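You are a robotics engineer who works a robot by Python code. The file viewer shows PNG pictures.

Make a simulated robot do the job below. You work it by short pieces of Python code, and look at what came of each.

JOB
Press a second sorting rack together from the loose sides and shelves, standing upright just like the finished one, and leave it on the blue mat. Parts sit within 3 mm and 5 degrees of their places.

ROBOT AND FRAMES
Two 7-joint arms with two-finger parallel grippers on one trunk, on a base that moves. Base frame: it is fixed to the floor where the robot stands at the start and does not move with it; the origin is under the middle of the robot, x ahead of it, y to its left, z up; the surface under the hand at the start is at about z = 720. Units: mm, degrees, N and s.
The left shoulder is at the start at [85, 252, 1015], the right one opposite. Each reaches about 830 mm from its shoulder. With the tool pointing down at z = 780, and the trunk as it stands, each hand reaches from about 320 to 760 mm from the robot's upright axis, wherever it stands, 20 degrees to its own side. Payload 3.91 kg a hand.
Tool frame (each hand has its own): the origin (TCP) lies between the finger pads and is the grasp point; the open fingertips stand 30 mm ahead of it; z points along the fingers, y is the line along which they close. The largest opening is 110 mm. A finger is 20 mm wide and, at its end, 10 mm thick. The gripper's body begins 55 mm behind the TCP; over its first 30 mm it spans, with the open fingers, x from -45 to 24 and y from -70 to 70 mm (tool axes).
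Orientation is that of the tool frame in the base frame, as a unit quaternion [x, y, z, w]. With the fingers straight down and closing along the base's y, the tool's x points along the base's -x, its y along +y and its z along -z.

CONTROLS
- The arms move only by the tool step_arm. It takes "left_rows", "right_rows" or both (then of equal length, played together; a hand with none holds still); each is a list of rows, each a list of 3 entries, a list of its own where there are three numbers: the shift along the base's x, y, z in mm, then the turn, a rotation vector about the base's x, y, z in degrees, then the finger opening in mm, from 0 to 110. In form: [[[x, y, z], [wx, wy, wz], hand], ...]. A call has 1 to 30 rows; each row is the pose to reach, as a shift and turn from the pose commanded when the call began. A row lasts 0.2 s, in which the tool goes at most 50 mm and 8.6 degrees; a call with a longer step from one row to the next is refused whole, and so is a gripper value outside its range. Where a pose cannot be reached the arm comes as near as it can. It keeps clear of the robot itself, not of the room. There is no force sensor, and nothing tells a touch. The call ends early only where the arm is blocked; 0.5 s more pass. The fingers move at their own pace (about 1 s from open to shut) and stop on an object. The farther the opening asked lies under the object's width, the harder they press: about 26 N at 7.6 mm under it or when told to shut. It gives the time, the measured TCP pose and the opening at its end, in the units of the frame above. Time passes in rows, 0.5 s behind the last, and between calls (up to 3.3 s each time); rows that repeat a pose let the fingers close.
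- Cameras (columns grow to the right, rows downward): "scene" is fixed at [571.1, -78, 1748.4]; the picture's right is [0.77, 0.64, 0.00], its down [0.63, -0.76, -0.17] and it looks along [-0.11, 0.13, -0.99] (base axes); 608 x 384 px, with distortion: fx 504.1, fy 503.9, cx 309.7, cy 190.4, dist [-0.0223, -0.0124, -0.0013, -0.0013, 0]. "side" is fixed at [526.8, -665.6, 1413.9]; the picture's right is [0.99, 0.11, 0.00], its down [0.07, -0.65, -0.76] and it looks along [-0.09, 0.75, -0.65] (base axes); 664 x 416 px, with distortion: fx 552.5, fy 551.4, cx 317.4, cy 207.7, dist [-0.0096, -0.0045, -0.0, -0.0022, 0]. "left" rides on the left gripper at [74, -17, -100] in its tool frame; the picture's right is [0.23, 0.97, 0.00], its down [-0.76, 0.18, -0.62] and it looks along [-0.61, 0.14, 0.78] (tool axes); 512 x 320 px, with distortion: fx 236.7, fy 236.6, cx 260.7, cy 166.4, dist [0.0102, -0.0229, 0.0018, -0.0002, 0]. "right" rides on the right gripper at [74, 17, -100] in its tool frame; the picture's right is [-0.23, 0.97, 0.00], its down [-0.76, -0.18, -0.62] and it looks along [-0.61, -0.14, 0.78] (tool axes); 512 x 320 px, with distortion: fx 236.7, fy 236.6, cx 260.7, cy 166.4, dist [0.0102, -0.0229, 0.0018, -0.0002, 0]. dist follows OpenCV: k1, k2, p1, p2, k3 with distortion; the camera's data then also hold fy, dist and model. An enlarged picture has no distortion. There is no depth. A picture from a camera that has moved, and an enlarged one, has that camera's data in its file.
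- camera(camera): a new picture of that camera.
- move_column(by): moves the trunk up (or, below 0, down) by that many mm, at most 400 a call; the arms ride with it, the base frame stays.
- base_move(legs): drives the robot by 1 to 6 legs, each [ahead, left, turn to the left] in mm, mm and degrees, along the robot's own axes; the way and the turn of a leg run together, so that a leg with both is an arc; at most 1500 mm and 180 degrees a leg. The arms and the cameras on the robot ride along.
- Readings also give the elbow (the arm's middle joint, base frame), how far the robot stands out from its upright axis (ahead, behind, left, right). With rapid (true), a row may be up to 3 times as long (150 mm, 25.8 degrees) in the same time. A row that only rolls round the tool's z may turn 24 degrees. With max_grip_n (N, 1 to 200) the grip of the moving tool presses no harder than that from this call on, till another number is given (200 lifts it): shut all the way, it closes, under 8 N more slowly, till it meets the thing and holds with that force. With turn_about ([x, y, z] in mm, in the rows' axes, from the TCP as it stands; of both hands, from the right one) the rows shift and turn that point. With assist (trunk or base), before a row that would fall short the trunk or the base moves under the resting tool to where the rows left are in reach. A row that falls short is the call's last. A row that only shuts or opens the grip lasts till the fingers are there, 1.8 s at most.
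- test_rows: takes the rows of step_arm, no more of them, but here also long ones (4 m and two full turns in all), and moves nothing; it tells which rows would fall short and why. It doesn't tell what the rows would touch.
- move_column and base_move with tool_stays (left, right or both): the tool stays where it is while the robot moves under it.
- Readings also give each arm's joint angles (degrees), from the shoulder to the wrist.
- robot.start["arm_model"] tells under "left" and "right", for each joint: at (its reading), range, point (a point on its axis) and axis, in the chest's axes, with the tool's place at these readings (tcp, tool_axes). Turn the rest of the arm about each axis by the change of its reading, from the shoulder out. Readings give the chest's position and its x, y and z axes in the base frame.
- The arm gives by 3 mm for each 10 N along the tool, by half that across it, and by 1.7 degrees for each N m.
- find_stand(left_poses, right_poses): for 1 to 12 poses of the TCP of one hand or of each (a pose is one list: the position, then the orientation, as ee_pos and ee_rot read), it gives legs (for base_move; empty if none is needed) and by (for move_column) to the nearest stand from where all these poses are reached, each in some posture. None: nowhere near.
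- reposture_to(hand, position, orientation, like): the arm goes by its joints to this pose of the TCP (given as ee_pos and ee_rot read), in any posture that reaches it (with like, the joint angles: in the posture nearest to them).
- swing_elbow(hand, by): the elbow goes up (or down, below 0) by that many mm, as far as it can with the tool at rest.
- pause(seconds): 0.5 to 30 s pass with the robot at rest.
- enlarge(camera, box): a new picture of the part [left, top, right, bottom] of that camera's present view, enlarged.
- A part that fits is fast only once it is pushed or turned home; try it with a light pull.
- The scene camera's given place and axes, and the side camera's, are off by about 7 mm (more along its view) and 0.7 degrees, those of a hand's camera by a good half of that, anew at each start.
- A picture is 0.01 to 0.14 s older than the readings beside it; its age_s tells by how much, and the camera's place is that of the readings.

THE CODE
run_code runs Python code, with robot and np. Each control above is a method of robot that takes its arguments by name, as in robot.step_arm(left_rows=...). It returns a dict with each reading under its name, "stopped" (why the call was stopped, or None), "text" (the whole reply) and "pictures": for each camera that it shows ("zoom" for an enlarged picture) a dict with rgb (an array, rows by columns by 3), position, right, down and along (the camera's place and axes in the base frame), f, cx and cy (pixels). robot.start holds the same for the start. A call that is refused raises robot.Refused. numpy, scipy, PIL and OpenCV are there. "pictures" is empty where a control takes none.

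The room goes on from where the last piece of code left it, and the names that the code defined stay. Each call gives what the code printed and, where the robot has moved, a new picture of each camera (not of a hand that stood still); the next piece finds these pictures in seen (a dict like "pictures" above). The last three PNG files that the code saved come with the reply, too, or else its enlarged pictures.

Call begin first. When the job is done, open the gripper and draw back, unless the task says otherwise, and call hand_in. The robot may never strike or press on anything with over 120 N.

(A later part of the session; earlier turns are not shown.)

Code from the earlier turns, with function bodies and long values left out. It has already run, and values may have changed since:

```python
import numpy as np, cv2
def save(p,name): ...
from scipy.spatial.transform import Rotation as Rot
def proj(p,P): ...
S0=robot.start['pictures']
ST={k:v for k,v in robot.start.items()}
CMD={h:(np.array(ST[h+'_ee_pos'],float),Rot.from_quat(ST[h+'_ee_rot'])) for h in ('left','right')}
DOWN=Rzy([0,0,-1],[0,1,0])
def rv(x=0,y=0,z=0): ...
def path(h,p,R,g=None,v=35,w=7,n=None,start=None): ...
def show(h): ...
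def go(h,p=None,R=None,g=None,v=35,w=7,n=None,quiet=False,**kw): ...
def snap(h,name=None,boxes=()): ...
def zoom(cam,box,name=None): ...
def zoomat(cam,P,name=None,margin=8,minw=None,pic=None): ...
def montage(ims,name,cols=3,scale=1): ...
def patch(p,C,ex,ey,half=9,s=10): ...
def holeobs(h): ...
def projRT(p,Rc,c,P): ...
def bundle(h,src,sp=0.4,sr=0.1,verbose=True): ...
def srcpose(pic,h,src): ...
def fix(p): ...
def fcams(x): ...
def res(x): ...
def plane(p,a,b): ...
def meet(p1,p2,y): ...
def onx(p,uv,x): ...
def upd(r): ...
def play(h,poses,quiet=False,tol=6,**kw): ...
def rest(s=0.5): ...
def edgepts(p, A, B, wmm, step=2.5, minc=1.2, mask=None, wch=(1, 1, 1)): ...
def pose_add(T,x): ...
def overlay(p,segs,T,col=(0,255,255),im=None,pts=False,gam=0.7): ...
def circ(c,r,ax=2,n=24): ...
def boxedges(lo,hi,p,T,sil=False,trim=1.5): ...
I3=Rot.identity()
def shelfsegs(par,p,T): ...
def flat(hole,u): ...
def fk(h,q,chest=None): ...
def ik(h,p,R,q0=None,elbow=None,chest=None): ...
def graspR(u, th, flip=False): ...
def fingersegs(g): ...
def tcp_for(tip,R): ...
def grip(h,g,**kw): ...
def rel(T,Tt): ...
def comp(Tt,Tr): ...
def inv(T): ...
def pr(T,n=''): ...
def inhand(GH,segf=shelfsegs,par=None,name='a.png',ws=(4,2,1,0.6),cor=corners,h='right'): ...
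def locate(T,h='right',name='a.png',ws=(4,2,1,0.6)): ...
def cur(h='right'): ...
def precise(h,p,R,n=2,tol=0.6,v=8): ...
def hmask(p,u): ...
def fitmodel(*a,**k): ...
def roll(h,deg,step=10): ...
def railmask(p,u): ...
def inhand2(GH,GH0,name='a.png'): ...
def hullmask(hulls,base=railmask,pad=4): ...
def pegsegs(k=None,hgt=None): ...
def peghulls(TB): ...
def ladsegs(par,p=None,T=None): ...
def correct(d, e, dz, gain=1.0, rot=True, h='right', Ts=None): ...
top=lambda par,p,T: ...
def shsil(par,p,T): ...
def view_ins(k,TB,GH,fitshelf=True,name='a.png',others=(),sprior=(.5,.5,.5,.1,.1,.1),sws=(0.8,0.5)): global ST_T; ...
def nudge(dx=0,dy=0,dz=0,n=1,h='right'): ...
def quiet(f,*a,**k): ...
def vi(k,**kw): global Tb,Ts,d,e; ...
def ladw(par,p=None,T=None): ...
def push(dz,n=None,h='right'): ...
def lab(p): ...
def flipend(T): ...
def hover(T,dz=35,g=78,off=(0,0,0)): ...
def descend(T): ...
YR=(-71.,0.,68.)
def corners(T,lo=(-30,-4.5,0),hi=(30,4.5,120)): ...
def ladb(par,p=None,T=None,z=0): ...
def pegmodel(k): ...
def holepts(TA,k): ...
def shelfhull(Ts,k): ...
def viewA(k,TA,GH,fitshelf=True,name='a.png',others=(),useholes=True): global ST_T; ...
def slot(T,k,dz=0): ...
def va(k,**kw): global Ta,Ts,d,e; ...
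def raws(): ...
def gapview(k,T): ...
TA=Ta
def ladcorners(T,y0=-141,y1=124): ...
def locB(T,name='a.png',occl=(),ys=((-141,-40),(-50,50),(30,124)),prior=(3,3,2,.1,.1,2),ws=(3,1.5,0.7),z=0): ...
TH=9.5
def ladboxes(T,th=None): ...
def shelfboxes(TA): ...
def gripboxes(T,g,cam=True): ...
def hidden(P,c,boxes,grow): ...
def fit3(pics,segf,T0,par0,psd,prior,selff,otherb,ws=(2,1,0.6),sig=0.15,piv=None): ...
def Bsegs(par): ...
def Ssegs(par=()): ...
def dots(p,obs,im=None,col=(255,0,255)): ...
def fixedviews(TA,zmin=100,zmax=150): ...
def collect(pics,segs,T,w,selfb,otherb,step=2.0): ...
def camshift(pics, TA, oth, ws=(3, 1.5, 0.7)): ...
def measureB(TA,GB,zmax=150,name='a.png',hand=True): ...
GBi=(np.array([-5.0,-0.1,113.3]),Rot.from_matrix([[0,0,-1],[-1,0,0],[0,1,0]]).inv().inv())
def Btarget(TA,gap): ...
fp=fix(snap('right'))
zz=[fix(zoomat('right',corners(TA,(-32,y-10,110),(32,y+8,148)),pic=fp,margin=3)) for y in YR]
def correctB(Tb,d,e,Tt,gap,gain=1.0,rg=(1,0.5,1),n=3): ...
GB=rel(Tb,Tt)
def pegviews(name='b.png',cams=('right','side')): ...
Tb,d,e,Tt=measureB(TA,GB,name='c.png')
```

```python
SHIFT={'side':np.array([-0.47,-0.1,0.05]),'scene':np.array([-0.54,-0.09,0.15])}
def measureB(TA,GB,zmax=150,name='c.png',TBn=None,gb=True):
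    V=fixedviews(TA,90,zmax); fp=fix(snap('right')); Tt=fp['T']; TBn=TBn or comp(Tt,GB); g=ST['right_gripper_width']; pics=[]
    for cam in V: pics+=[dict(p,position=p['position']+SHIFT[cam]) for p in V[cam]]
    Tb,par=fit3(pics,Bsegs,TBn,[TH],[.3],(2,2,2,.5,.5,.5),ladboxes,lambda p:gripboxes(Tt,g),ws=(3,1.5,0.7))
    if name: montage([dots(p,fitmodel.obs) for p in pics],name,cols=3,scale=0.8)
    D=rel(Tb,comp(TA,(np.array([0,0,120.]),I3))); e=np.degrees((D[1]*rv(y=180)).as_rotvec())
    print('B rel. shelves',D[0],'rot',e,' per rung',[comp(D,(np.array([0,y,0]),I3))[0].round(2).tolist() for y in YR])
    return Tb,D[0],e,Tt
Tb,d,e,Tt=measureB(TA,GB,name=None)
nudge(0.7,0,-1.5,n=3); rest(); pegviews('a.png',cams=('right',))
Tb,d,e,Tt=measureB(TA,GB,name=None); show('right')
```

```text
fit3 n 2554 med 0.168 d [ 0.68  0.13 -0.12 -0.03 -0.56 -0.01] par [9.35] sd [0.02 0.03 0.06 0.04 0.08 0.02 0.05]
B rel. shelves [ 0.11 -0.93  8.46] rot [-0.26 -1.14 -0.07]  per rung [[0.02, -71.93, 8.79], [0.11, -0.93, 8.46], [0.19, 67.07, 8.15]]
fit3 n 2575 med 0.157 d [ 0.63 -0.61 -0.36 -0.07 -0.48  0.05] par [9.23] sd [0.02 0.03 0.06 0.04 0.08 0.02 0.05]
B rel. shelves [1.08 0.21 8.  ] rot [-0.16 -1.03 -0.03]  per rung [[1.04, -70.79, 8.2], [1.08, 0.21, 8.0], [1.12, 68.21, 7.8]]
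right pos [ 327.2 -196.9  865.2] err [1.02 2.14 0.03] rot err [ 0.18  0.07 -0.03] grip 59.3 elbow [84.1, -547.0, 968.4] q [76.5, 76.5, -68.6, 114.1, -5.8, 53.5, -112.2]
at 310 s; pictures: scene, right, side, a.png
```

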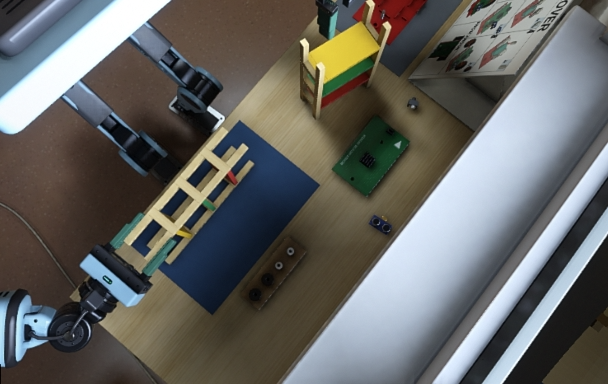

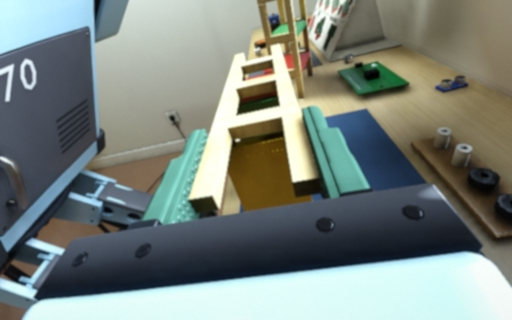

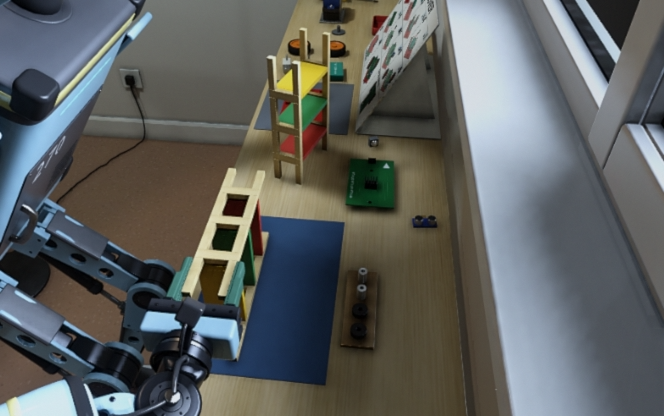

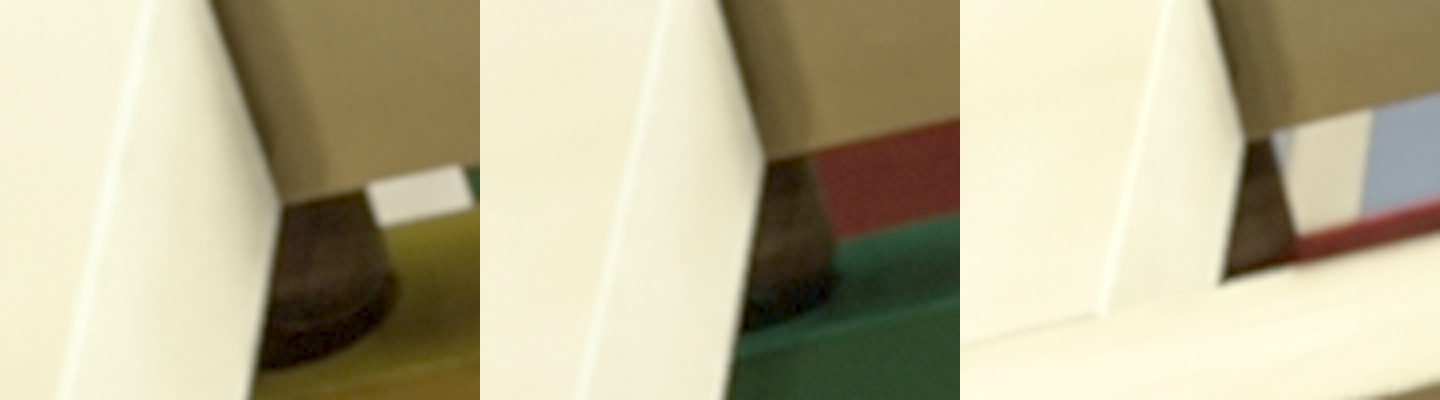

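```python
nudge(-0.15,0,-2.5,n=5); rest(); pegviews('a.png',cams=('right',))
Tb,d,e,Tt=measureB(TA,GB,name=None); show('right')
```

```text
fit3 n 2564 med 0.155 d [ 1.04 -0.19  0.32 -0.06 -0.59  0.15] par [9.14] sd [0.02 0.03 0.06 0.04 0.08 0.02 0.05]
B rel. shelves [ 0.91 -0.17  4.62] rot [-0.35 -1.18  0.05]  per rung [[0.96, -71.17, 5.06], [0.91, -0.17, 4.62], [0.86, 67.82, 4.2]]
right pos [ 326.1 -198.7  862.5] err [ 0.07  0.34 -0.17] rot err [ 0.    0.01 -0.08] grip 59.3 elbow [85.8, -544.7, 968.5] q [76.2, 76.3, -68.7, 113.8, -6.0, 53.7, -112.4]
at 312 s; pictures: scene, right, side, a.png
```

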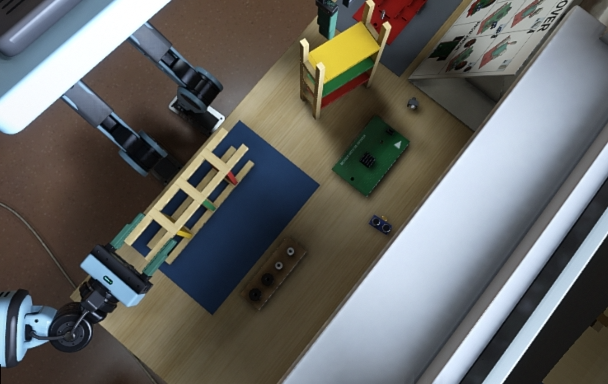

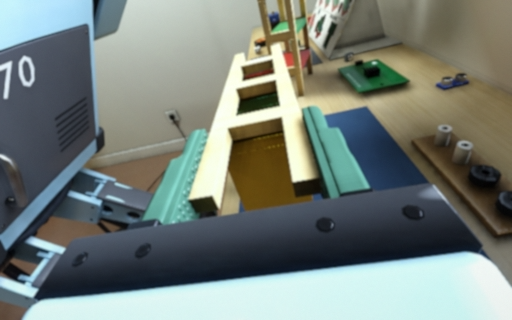

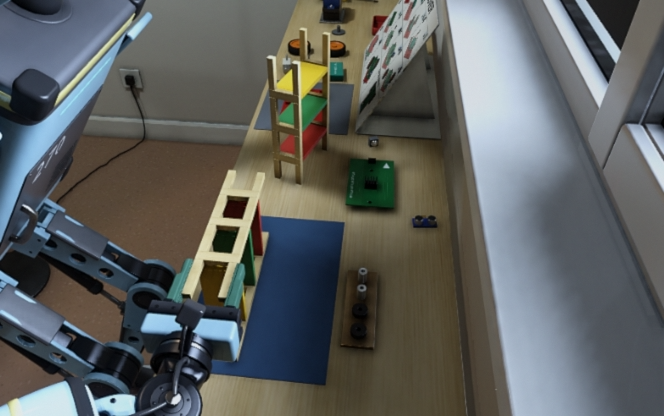

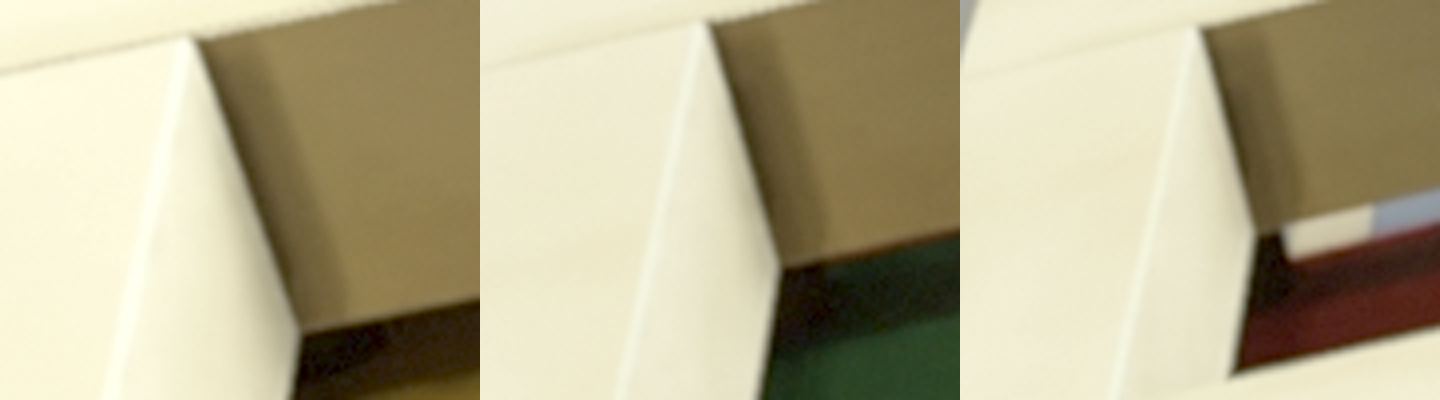

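```python
nudge(0,0,-2,n=4); rest()
Tb,d,e,Tt=measureB(TA,GB,name=None); show('right'); pr(rel(Tb,Tt))
nudge(0,0,-2,n=4); rest()
Tb,d,e,Tt=measureB(TA,GB,name=None); show('right'); pr(rel(Tb,Tt))
z=fix(zoomat('side',corners(TA,(-32,-80,100),(32,80,135)),pic=fix(S0['side']),margin=3,name='a.png'))
```

```text
fit3 n 2563 med 0.15 d [ 0.78 -0.24  0.12 -0.01 -0.55 -0.01] par [9.09] sd [0.02 0.02 0.06 0.04 0.08 0.02 0.05]
B rel. shelves [ 1.04 -0.69  3.81] rot [-0.23 -1.15  0.05]  per rung [[1.1, -71.69, 4.09], [1.04, -0.69, 3.81], [0.99, 67.31, 3.54]]
right pos [ 327.2 -199.8  860.9] err [ 1.17 -0.76  0.23] rot err [0.01 0.01 0.14] grip 59.3 elbow [86.6, -548.3, 967.3] q [76.1, 76.2, -68.7, 113.6, -6.0, 53.9, -112.6]
 [ -5.08  -0.47 113.93] [ 68.99 -70.62 -70.59]
fit3 n 2618 med 0.153 d [ 0.4  -1.02 -0.1  -0.09 -0.61  0.02] par [9.16] sd [0.02 0.02 0.06 0.04 0.08 0.02 0.05]
B rel. shelves [ 0.74 -0.67  1.67] rot [-0.23 -1.14  0.04]  per rung [[0.8, -71.66, 1.95], [0.74, -0.67, 1.67], [0.69, 67.33, 1.4]]
right pos [ 326.9 -198.7  858.6] err [ 0.87  0.34 -0.07] rot err [0.12 0.13 0.14] grip 59.3 elbow [86.6, -548.3, 967.3] q [75.9, 76.1, -68.7, 113.4, -6.0, 53.9, -112.9]
 [ -5.29  -0.85 113.14] [ 69.05 -70.71 -70.62]
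at 315 s; pictures: scene, right, side, a.png
```

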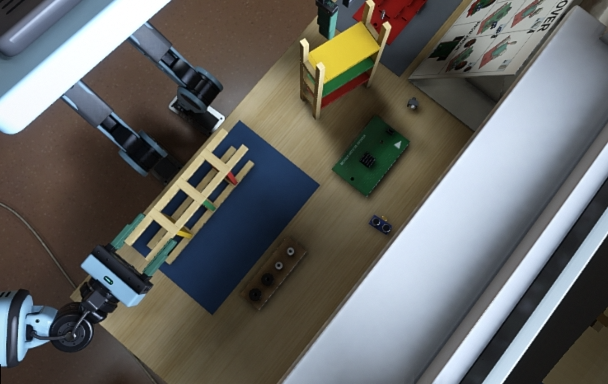

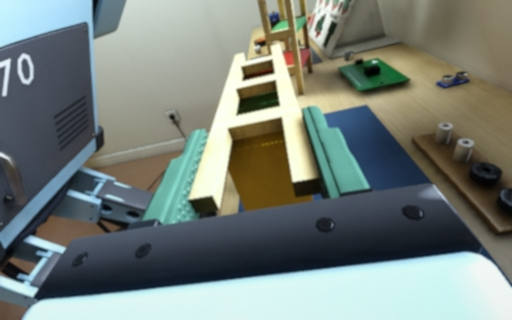

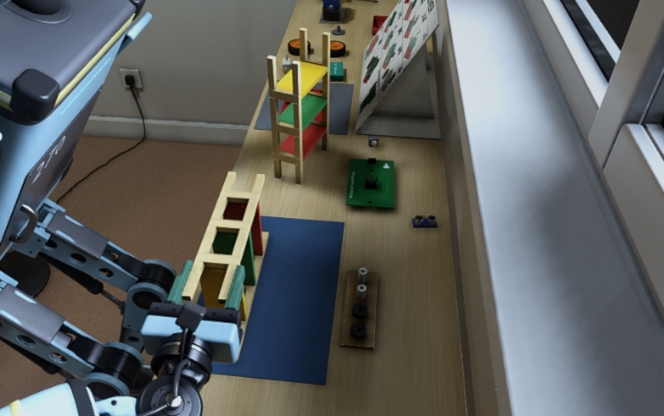

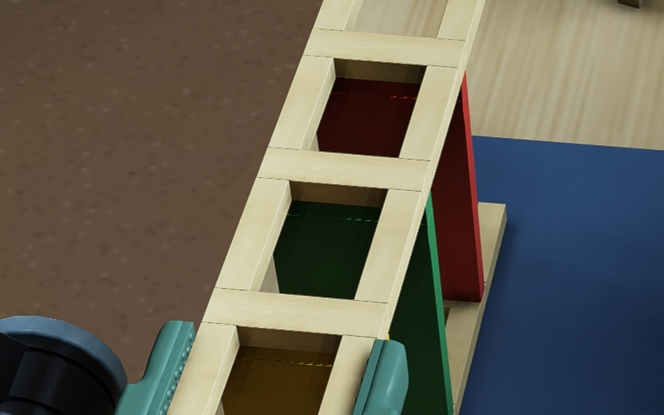

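```python
nudge(0,0,-1.5,n=4); rest()
Tb,d,e,Tt=measureB(TA,GB,name=None); show('right'); pr(rel(Tb,Tt))
grip('right',66); grip('right',85); rest()
Tb,d,e,Tt=measureB(TA,GB,name=None)
go('right',CMD['right'][0]-CMD['right'][1].apply([0,0,95]),v=15); rest()
Tb,d,e,Tt=measureB(TA,GB,name=None,TBn=Tb)
z=fix(zoomat('side',corners(TA,(-32,-80,100),(32,80,135)),pic=fix(S0['side']),margin=3,name='a.png'))
```

```text
fit3 n 2629 med 0.154 d [ 0.47 -1.29 -0.68 -0.07 -0.64  0.11] par [9.22] sd [0.02 0.02 0.06 0.04 0.08 0.02 0.05]
B rel. shelves [ 1.09 -0.12  0.56] rot [-0.1  -1.4   0.06]  per rung [[1.16, -71.12, 0.69], [1.09, -0.12, 0.56], [1.02, 67.88, 0.44]]
right pos [ 327.2 -198.4  858.4] err [1.17 0.64 1.23] rot err [ 0.23 -0.1   0.03] grip 59.3 elbow [87.5, -546.7, 964.2] q [75.7, 75.8, -68.7, 113.2, -6.0, 54.0, -113.3]
 [ -5.87  -0.78 112.87] [ 69.09 -70.67 -70.72]
right pos [ 327.2 -198.4  858.2] err [1.17 0.64 1.03] rot err [-0.11  0.13  0.15] grip 66.3 elbow [84.9, -546.1, 969.0] q [75.9, 75.9, -68.8, 113.3, -6.3, 53.9, -112.6]
right pos [ 327.2 -198.5  858.2] err [1.17 0.54 1.03] rot err [-0.11  0.24  0.03] grip 85.4 elbow [84.9, -546.1, 969.0] q [75.9, 75.9, -68.8, 113.3, -6.3, 53.8, -112.6]
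fit3 n 2836 med 0.153 d [-0.01 -0.86  0.    0.04 -0.58  0.11] par [9.22] sd [0.02 0.02 0.05 0.03 0.08 0.01 0.05]
B rel. shelves [ 0.34 -0.13  0.15] rot [-0.37 -1.    0.11]  per rung [[0.47, -71.13, 0.62], [0.34, -0.13, 0.15], [0.21, 67.87, -0.29]]
right pos [ 328.  -294.6  856.1] err [ 1.83 -0.56 -0.89] rot err [-0.11  0.24  0.03] grip 85.4 elbow [62.4, -557.2, 993.0] q [72.8, 82.3, -66.3, 102.0, -3.3, 71.1, -115.5]
fit3 n 2885 med 0.153 d [ 0.05  0.   -0.15  0.06 -1.   -0.03] par [9.37] sd [0.02 0.02 0.06 0.04 0.06 0.01 0.05]
B rel. shelves [ 0.39 -0.13  0.  ] rot [-0.33 -2.    0.08]  per rung [[0.48, -71.13, 0.41], [0.39, -0.13, 0.0], [0.3, 67.87, -0.39]]
at 320 s; pictures: scene, right, side, a.png
```

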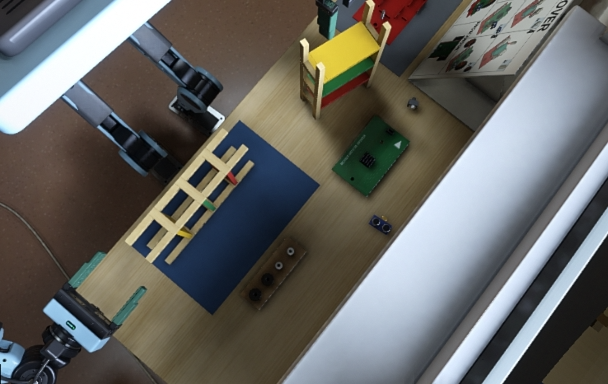

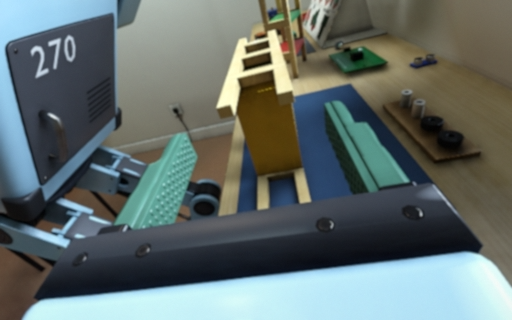

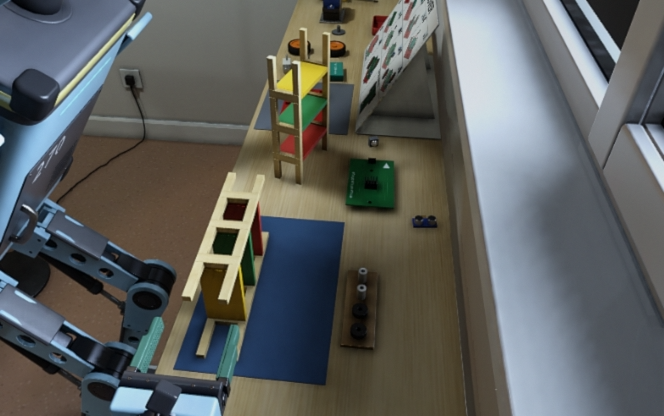

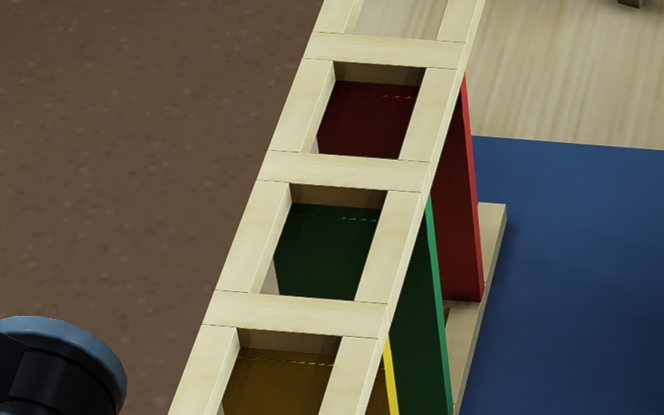

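```python
go('right',[340,-300,930],v=25)
RV=rv(z=0.55)*graspR([0,1,0],0)
go('right',[335,-200,960],RV,v=20,g=28)
def rungtip(k,dz): return comp(TA,(np.array([0.4,YR[k],129.5+dz]),I3))[0]
go('right',tcp_for(rungtip(1,15),RV),v=20); precise('right',tcp_for(rungtip(1,15),RV),RV,n=1,tol=1); rest()
z=fix(zoomat('side',corners(TA,(-32,-80,100),(32,80,155)),pic=fix(S0['side']),margin=3,name='a.png'))
```

```text
right pos [ 341.  -298.4  927.8] err [ 1.   1.6 -2.2] rot err [-0.22  0.13  0.26] grip 85.4 elbow [50.5, -563.7, 1010.8] q [77.8, 85.3, -60.5, 104.8, -2.6, 71.3, -104.8]
right pos [ 336.5 -199.   963.1] err [1.5 1.  3.1] rot err [-0.08 -0.24 -0.06] grip 27.8 elbow [232.8, -472.9, 1050.7] q [124.8, 51.5, -68.7, 124.8, -76.7, 107.7, -14.9]
right pos [326.6 -85.  906.5] err [ 1.18 -0.01 -0.58] rot err [ 0.   -0.16 -0.23] grip 27.8 elbow [298.1, -390.7, 1049.5] q [123.7, 33.4, -79.9, 123.3, -84.2, 98.3, 0.0]
  err [-0.94  0.06  0.28] [-0.07  0.11  0.18]
at 327 s; pictures: scene, right, side, a.png
```

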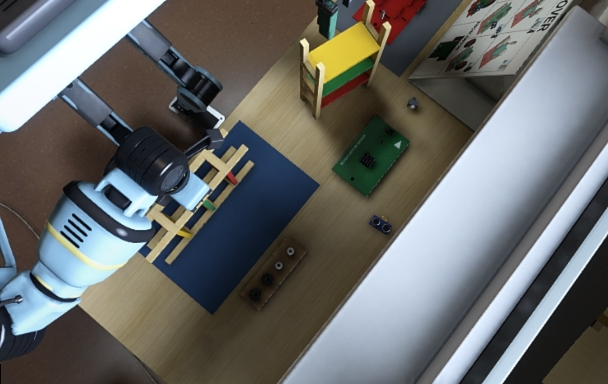

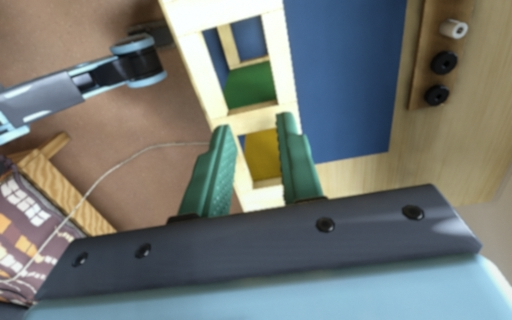

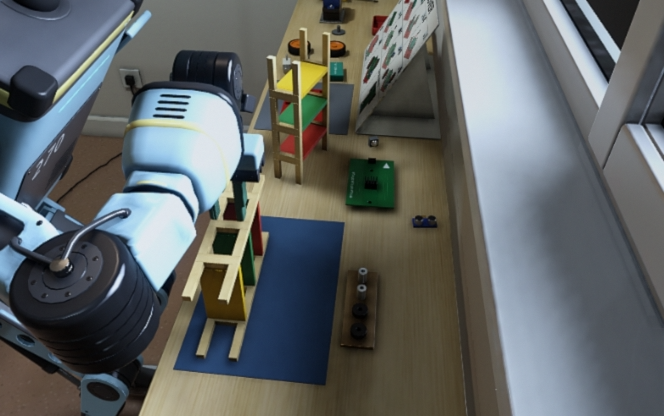

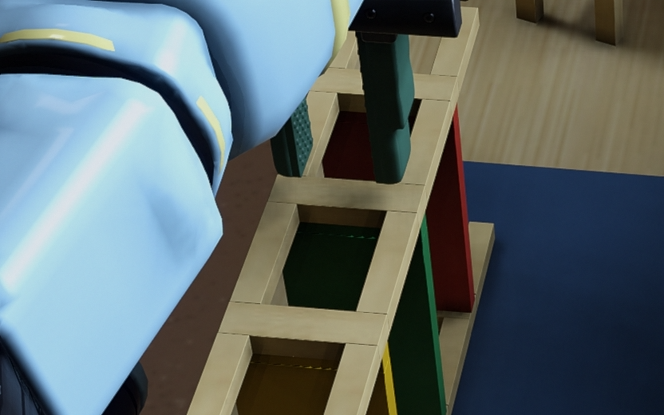

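```python
def seat():
    z=fix(zoomat('side',corners(TA,(-32,-80,110),(32,-50,132)),pic=fix(S0['side']),margin=3)); return z
def pstate():
    c=cur(); print('tip',comp(c,(np.array([0,0,30.]),I3))[0],'deflection',c[0]-CMD['right'][0],'grip',ST['right_gripper_width'])
s0=seat(); push(-13,n=4); pstate()
for dz in (-4,-4,-4,-4):
    push(dz,n=3); pstate()
rest(1); s1=seat()
push(29,n=5); s2=seat()
montage([s0,s1,s2],'a.png')
for s in (s1,s2):
    a=cv2.cvtColor(s0['rgb'],cv2.COLOR_RGB2GRAY).astype(np.float32)[150:400,150:560]; b=cv2.cvtColor(s['rgb'],cv2.COLOR_RGB2GRAY).astype(np.float32)[150:400,150:560]
    print(cv2.phaseCorrelate(a,b))
```

```text
tip [325.77 -84.85 864.45] deflection [0.31 0.04 0.38] grip 27.8
tip [325.98 -84.41 861.9 ] deflection [0.48 0.49 1.83] grip 27.8
tip [325.86 -85.67 861.96] deflection [ 0.38 -0.79  5.88] grip 28.1
tip [325.86 -85.54 861.97] deflection [ 0.39 -0.66  9.9 ] grip 28.1
tip [325.76 -84.47 861.85] deflection [ 0.27  0.53 13.77] grip 28.1
((-1.2908489142393478, 0.1332752364838825), 0.8256282306247288)
((-1.2788465477817113, 0.6753651550276203), 0.9335493481953939)
at 334 s; pictures: scene, side, a.png
```

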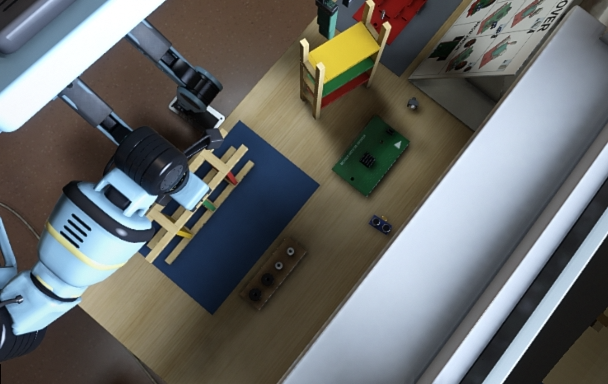

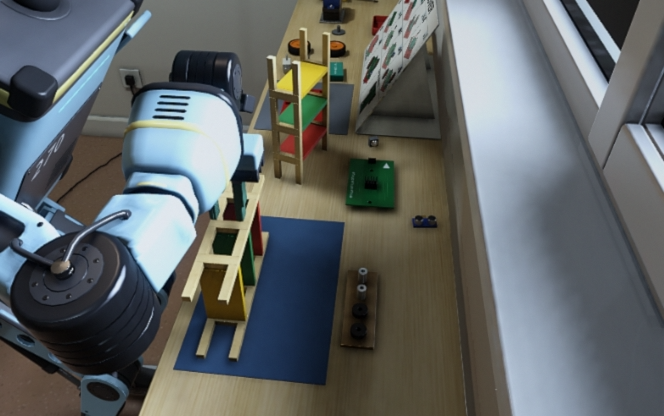

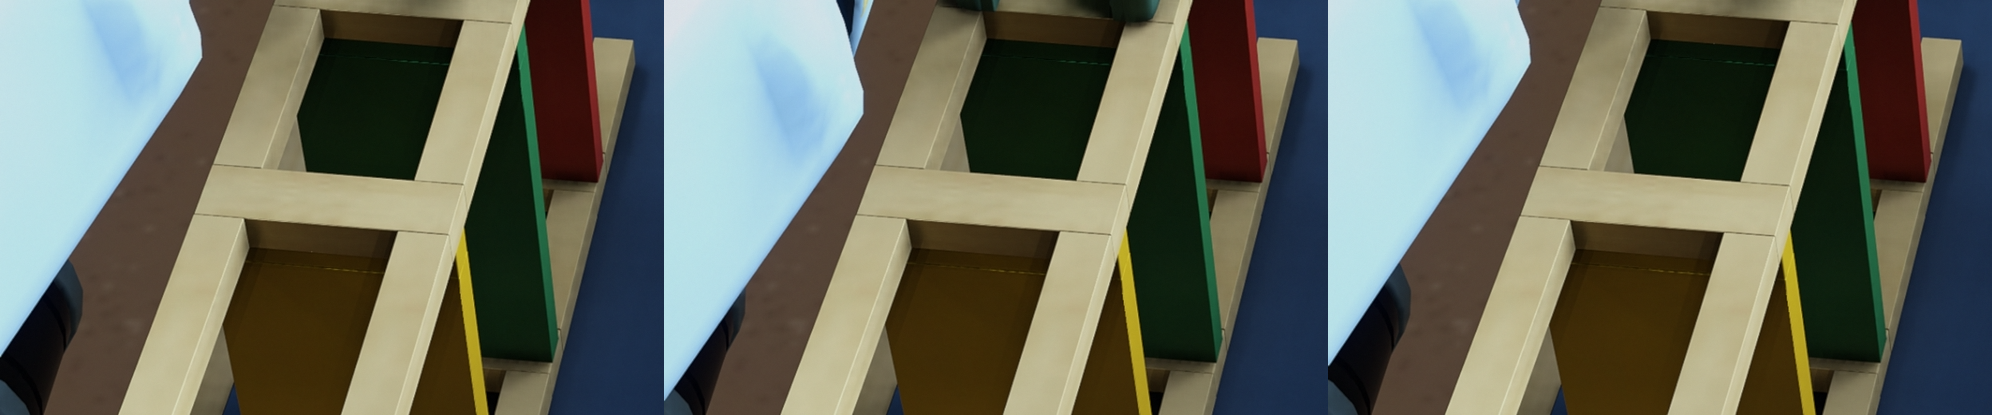

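```python
grip('right',80)
pt=tcp_for(comp(TA,(np.array([0.2,-3,129.7-7]),I3))[0],RV)
go('right',pt,RV,v=6); precise('right',pt,RV,n=1,tol=0.8)
grip('right',65); grip('right',0); s0=seat()
push(5,n=5); rest(); pstate(); s1=seat()
montage([s0,s1],'a.png',cols=2)
```

```text
right pos [326.1 -84.  906.7] err [ 0.68  0.99 -0.38] rot err [ 0.16 -0.16 -0.23] grip 80.1 elbow [298.1, -387.0, 1046.8] q [123.3, 33.3, -79.4, 123.4, -84.4, 98.7, 0.1]
right pos [325.3 -87.8 885.5] err [0.06 0.18 0.22] rot err [ 0.16 -0.16 -0.23] grip 80.1 elbow [295.9, -392.7, 1032.3] q [120.9, 34.3, -81.0, 124.3, -87.5, 97.3, -0.4]
  err [-0.65  0.49 -0.38] [-0.21  0.16  0.11]
right pos [326.2 -87.4 885.9] err [1.51 0.16 0.95] rot err [ 0.12  0.09 -0.25] grip 65.0 elbow [296.0, -390.0, 1037.1] q [120.9, 34.1, -81.0, 124.0, -87.2, 97.6, -0.4]
right pos [326.  -87.4 886. ] err [1.31 0.16 1.05] rot err [ 0.12  0.09 -0.25] grip 59.2 elbow [296.0, -390.0, 1037.1] q [120.9, 34.1, -81.0, 124.0, -87.2, 97.6, -0.4]
tip [325.53 -88.77 858.83] deflection [ 0.99 -1.15 -1.12] grip 59.2
at 340 s; pictures: scene, right, side, a.png
```

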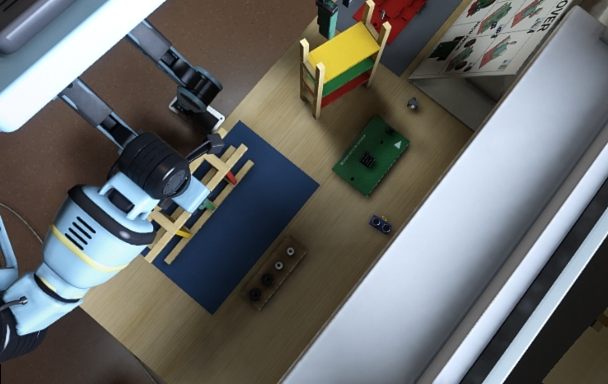

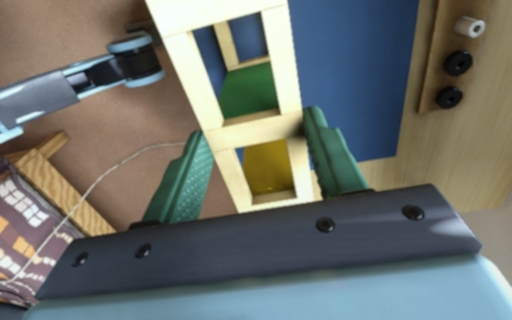

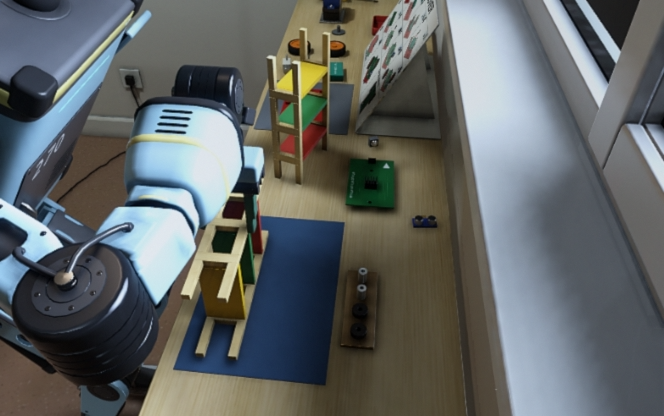

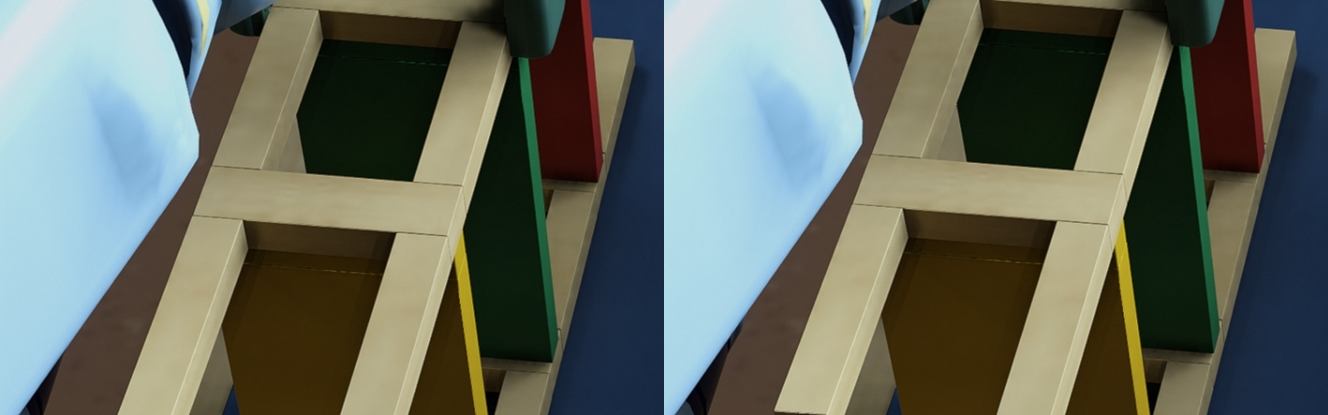

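```python
push(-5,n=5); rest(); grip('right',80); push(22,n=3); grip('right',28)
for k in (0,2):
    go('right',tcp_for(rungtip(k,15),RV),RV,v=20,quiet=True); precise('right',tcp_for(rungtip(k,15),RV),RV,n=1,tol=1)
    push(-13,n=4); pstate()
    for dz in (-6,-5,-5): push(dz,n=4); pstate()
    rest(1); push(29,n=5)
s1=seat(); save(s1,'a.png')
```

```text
right pos [324.6 -88.6 885.7] err [-0.09 -1.04  0.75] rot err [ 0.21  0.01 -0.25] grip 80.2 elbow [294.0, -394.3, 1034.5] q [120.9, 34.0, -81.0, 124.1, -87.2, 97.6, -0.1]
right pos [326.4 -87.5 907.6] err [1.71 0.06 0.65] rot err [ 0.12  0.09 -0.25] grip 28.6 elbow [297.0, -388.6, 1050.2] q [123.1, 33.7, -79.9, 123.3, -84.3, 98.6, -0.3]
  err [ 0.14  3.37 -0.88] [-0.25  0.1  -0.03]
tip [ 326.28 -153.86  864.26] deflection [ 0.14 -0.72  0.97] grip 28.6
tip [ 327.17 -154.91  861.62] deflection [ 0.98 -1.78  4.33] grip 28.4
tip [ 327.1  -154.78  861.64] deflection [ 0.9  -1.57  9.35] grip 28.4
tip [ 327.33 -154.79  861.59] deflection [ 1.12 -1.69 14.31] grip 28.4
  err [-1.32  2.33  0.1 ] [-0.01  0.    0.01]
tip [324.82 -15.32 862.98] deflection [ 1.15 -0.37 -1.23] grip 28.4
tip [324.76 -14.77 861.75] deflection [1.08 0.09 3.55] grip 28.7
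tip [324.9  -14.67 861.55] deflection [1.25 0.23 8.35] grip 28.7
tip [324.74 -14.42 861.48] deflection [ 1.01  0.48 13.28] grip 28.7
at 361 s; pictures: scene, right, side, a.png
```

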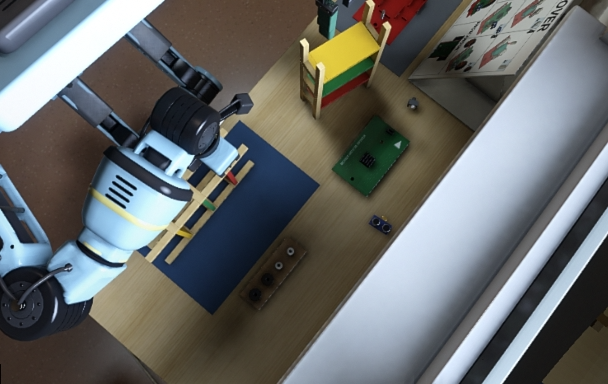

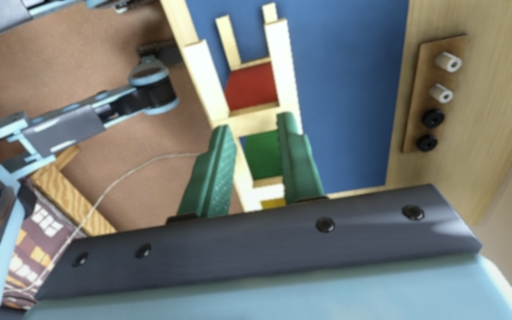

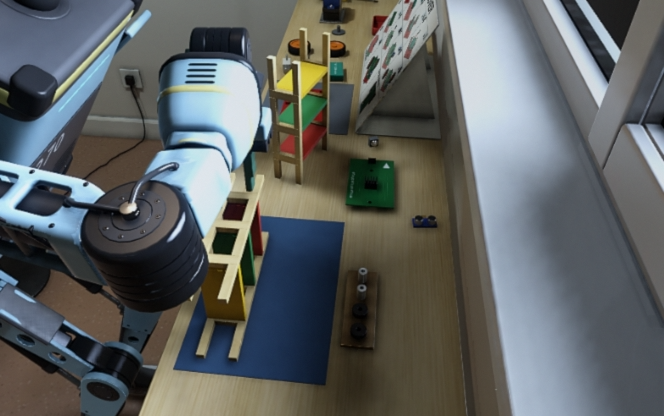

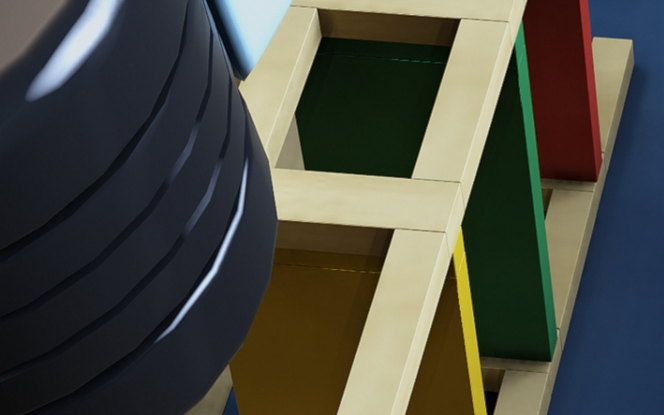

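```python
grip('right',86)
pc=tcp_for(comp(TA,(np.array([0.2,0,129.5-70]),I3))[0],RV)
go('right',pc+[0,0,85],RV,v=20); precise('right',pc+[0,0,85],RV,n=1,tol=1)
go('right',CMD['right'][0]+[0,0,-85],v=10); precise('right',pc,RV,n=1,tol=1)
z=fix(zoomat('side',corners(TA,(-45,-80,0),(45,80,155)),pic=fix(S0['side']),margin=3,name='a.png'))
yawF=-np.degrees(np.arctan2(380.2-340.5,336.5-213.9)); print('model yaw',yawF)
RF=rv(z=yawF)*rv(x=90)*rv(z=90)*DOWN; dirF=RF.apply([0,0,1])
pF=np.array([378,-77,722.5+124])-30*dirF
print(ik('right',pF,RF,[100,70,-90,115,0,50,60]))
```

```text
right pos [323.1 -14.7 906.6] err [-0.53  0.31 -0.6 ] rot err [ 0.16  0.   -0.06] grip 85.9 elbow [326.3, -319.1, 1050.1] q [123.8, 20.8, -80.9, 116.3, -85.6, 98.0, 5.4]
right pos [326.3 -83.7 905.4] err [ 1.12  1.24 -1.68] rot err [ 0.24 -0.08 -0.06] grip 85.9 elbow [299.3, -388.1, 1046.1] q [122.5, 33.2, -79.0, 123.4, -84.9, 99.0, 0.1]
  err [-1.4  -0.73  1.42] [-0.17  0.07 -0.03]
right pos [323.  -85.  823.9] err [-0.99  0.56  0.62] rot err [ 0.16  0.   -0.06] grip 85.9 elbow [292.5, -393.8, 999.4] q [114.9, 34.2, -86.4, 124.5, -96.5, 92.9, -0.5]
  err [ 1.78  0.2  -1.69] [-0.13  0.01  0.05]
model yaw -17.942849933742806
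(array([ 80.6 ,  65.51, -77.86, 121.04,  13.28,  20.15,  45.7 ]), np.float64(0.004239765556954208), array([[   3.55, -159.68, 1041.88],
       [   3.64, -229.68, 1041.88],
       [  34.09, -320.51, 1013.78],
       [ 129.14, -520.17,  934.53],
       [ 200.78, -457.01,  896.68],
       [ 310.16, -286.22,  846.48],
       [ 327.11, -233.89,  846.49],
       [ 368.76, -105.54,  846.5 ]]))
at 366 s; pictures: scene, right, side, a.png
```

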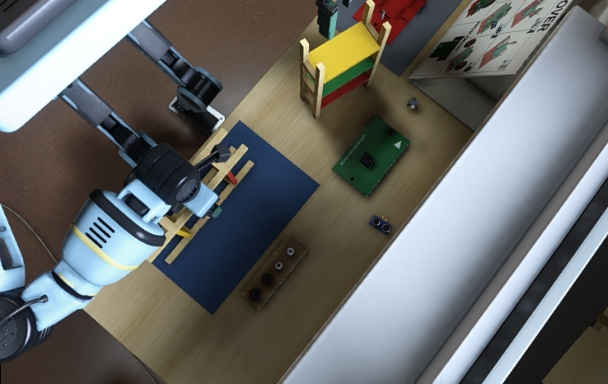

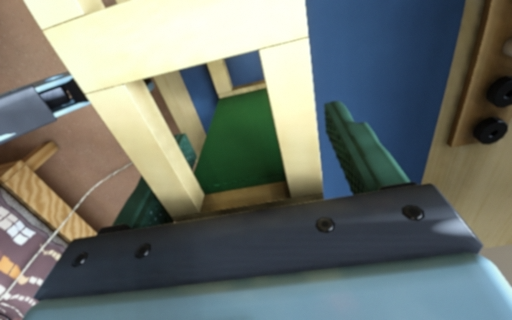

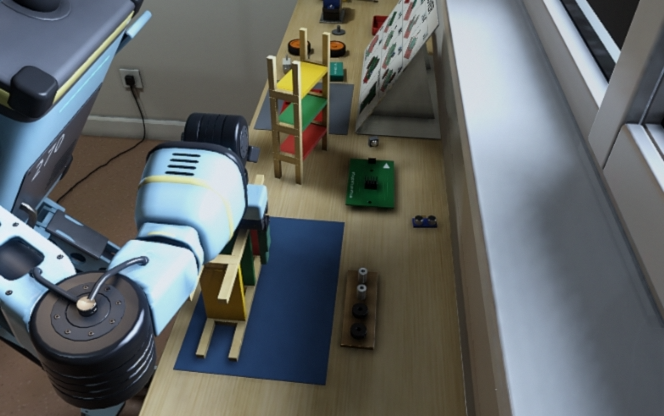

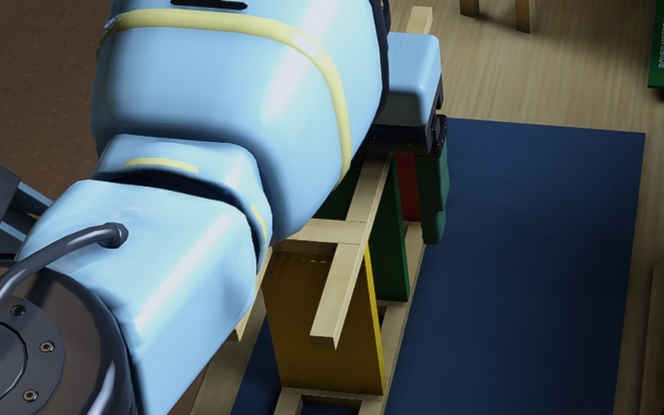

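```python
grip('right',66); grip('right',0)
assert 57<ST['right_gripper_width']<60.5
c=cur(); GR=rel((np.array([c[0][0],TA[0][1],732.2]),TA[1]),c); pr(GR)
go('right',CMD['right'][0]+[0,0,10],v=4); go('right',CMD['right'][0]+[0,0,40],v=10); go('right',[400,-170,940],v=15); rest()
def rackpts(T): return corners(comp(T,GR),(-30,-141,-TH),(30,124,120+TH))
R45=graspR([0,1,0],45); p1=np.array([400,-190,940.])
poses=path('right',p1,R45,w=5); poses+=[(p1,R45*rv(z=a),0) for a in range(6,181,6)]
poses+=path('right',pF+[0,0,50],RF,w=4,start=(p1,R45*rv(z=180)))
P=np.array([rackpts((p,R)) for p,R,g in poses]); print(P.reshape(-1,3).min(0),P.reshape(-1,3).max(0))
save(snap('right'),'a.png')
```

```text
right pos [325.7 -86.4 821.7] err [ 0.2  -1.01 -0.14] rot err [ 0.16  0.   -0.06] grip 65.9 elbow [294.4, -393.9, 1002.0] q [114.8, 34.2, -86.5, 124.0, -96.8, 92.7, -1.0]
right pos [325.4 -86.4 821.8] err [-0.1  -1.01 -0.04] rot err [ 0.16  0.   -0.06] grip 59.6 elbow [294.4, -393.9, 1002.0] q [114.8, 34.2, -86.5, 124.1, -96.7, 92.7, -1.0]
 [ 0.8  -0.02 90.01] [127.33 127.13   0.22]
right pos [325.5 -85.2 831.8] err [ 0.    0.19 -0.04] rot err [ 0.16  0.   -0.06] grip 59.6 elbow [290.9, -391.1, 1004.2] q [115.7, 34.1, -85.5, 124.2, -95.2, 93.6, -0.8]
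right pos [325.8 -86.2 872.2] err [ 0.3  -0.81  0.36] rot err [ 0.16  0.   -0.06] grip 59.6 elbow [295.7, -391.3, 1028.0] q [119.5, 34.0, -82.6, 124.1, -89.6, 96.1, -0.4]
right pos [ 401.2 -169.   939.4] err [ 1.2  1.  -0.6] rot err [ 0.08  0.08 -0.06] grip 59.6 elbow [264.6, -438.6, 1058.0] q [124.6, 43.4, -76.7, 111.4, -83.6, 102.7, -21.5]
[ 256.6  -324.88  763.56] [ 528.66    2.34 1069.34]
at 373 s; pictures: scene, right, side, a.png
```

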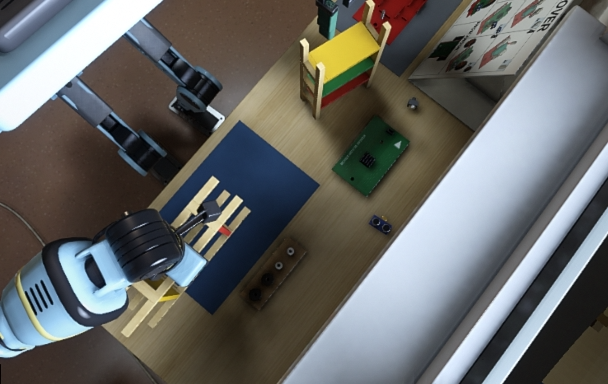

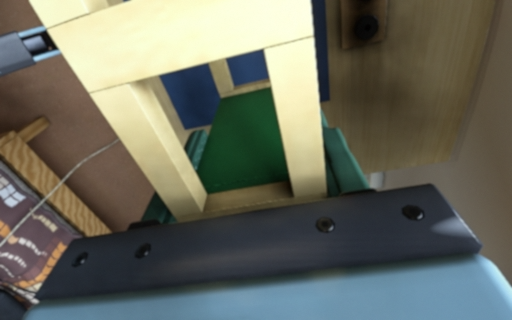

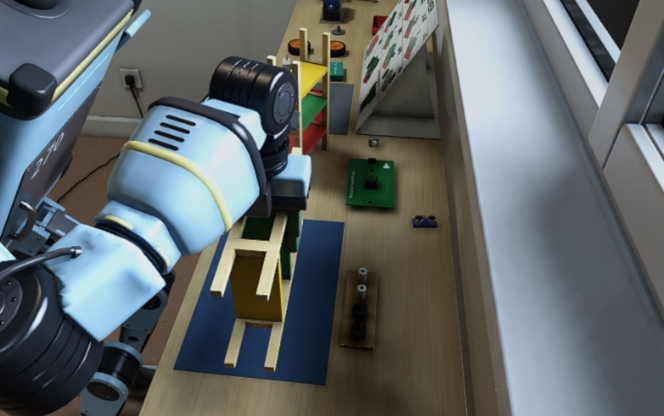

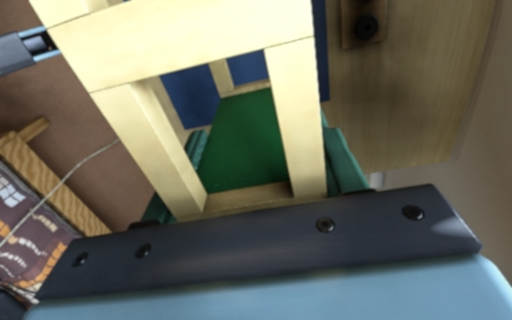

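```python
go('right',p1,R45,w=4); a0=snap('right')
roll('right',180,step=6); a1=snap('right')
go('right',pF+[0,0,50],RF,w=3.5,v=15); rest(); a2=snap('right')
montage([a0,a1,a2],'a.png'); print(rackpts(cur()))
```

```text
right pos [ 401.4 -188.9  940.2] err [1.4 1.1 0.2] rot err [ 0.08  0.27 -0.24] grip 59.6 elbow [170.7, -518.5, 1003.3] q [104.3, 63.5, -61.6, 111.8, -62.1, 70.8, -45.4]
right pos [ 400.9 -188.5  939.3] err [ 0.9  1.5 -0.7] rot err [-0.11 -0.32 -0.2 ] grip 59.6 elbow [168.2, -518.3, 1012.6] q [107.6, 64.6, -65.9, 112.1, -61.0, 69.0, 7.3]
right pos [ 401.2 -190.9  941. ] err [ 1.2 -0.9  1. ] rot err [-0.12  0.24 -0.19] grip 59.6 elbow [167.3, -520.1, 1026.1] q [112.0, 65.2, -71.7, 111.8, -59.0, 67.4, 60.0]
right pos [ 399.5 -189.9  939.6] err [-0.5  0.1 -0.4] rot err [ 0.3   0.13 -0.05] grip 59.6 elbow [165.0, -522.0, 1039.4] q [116.6, 65.8, -78.0, 111.9, -57.1, 64.9, 112.3]
right pos [ 400.3 -191.1  941.1] err [ 0.3 -1.1  1.1] rot err [ 0.23 -0.03 -0.36] grip 59.6 elbow [163.6, -523.4, 1042.7] q [117.9, 66.1, -79.5, 111.9, -56.6, 64.5, 130.0]
right pos [ 369.3 -104.   898. ] err [0.54 1.54 1.5 ] rot err [-0.1   0.13 -0.  ] grip 59.6 elbow [116.2, -525.8, 926.4] q [71.4, 65.5, -59.3, 125.9, -16.6, 16.7, 80.0]
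[[ 429.97  -19.92 1038.02]
 [ 386.72 -152.02 1038.02]
 [ 430.1   -19.98  773.02]
 [ 386.85 -152.08  773.02]
 [ 372.95   -1.25 1037.98]
 [ 329.7  -133.35 1037.99]
 [ 373.08   -1.31  772.98]
 [ 329.83 -133.41  772.99]]
at 387 s; pictures: scene, right, side, a.png
```

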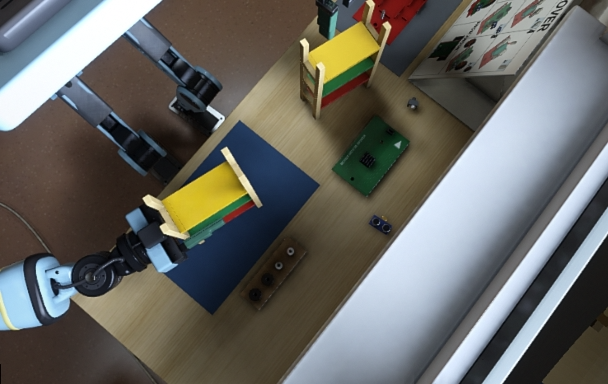

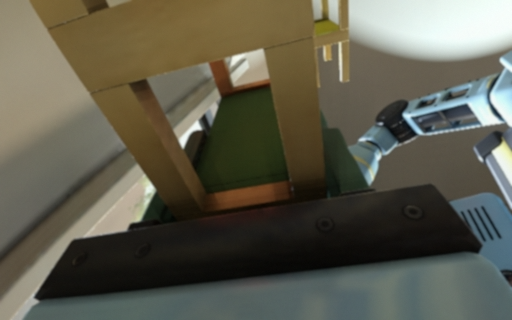

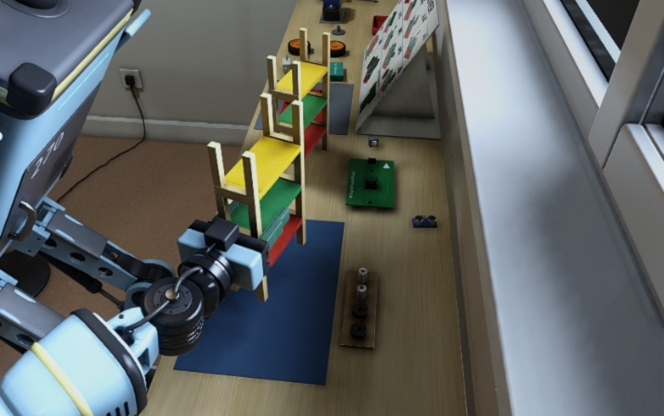

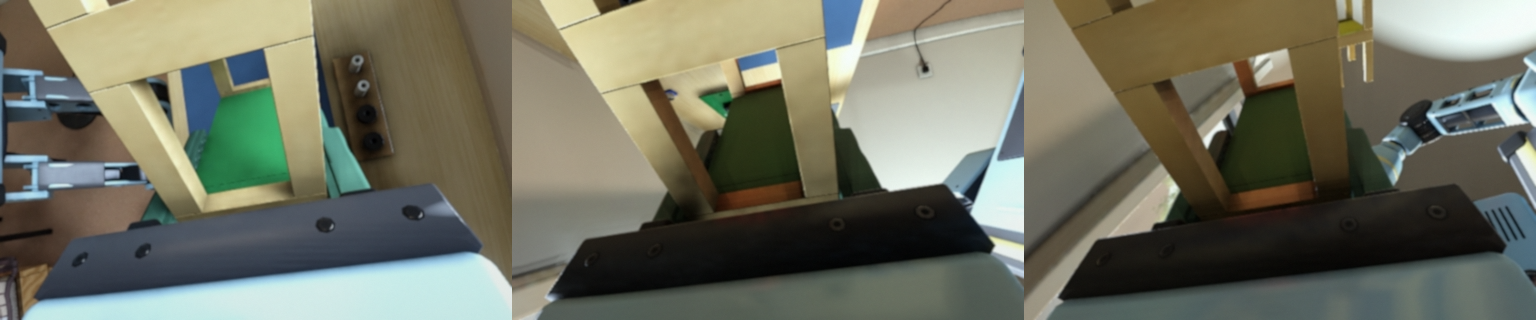

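```python
go('right',CMD['right'][0]+[0,0,-44],v=8); 
for i in range(6):
    c=cur(); dz=c[0][2]-CMD['right'][0][2]; print('feet',rackpts(c)[:,2].min().round(1),'deflection',dz.round(1),np.degrees((c[1]*CMD['right'][1].inv()).as_rotvec()))
    if rackpts(c)[:,2].min()-dz<721: break
    push(-2.5,n=3)
rest(); z=zoom('side',[190,200,350,340],'a.png')
```

```text
right pos [ 367.9 -105.4  853.2] err [-0.86  0.14  0.7 ] rot err [-0.05  0.07  0.05] grip 59.6 elbow [106.5, -513.8, 901.4] q [63.3, 62.4, -56.7, 121.5, -16.2, 19.9, 72.8]
feet 727.5 deflection 0.0 [-0.13  0.09 -0.05]
feet 724.6 deflection -0.3 [-0.13  0.12 -0.08]
feet 722.3 deflection -0.1 [-0.17  0.08 -0.13]
feet 720.7 deflection 1.1 [-0.28  0.21 -0.1 ]
at 392 s; pictures: scene, right, side, a.png
```

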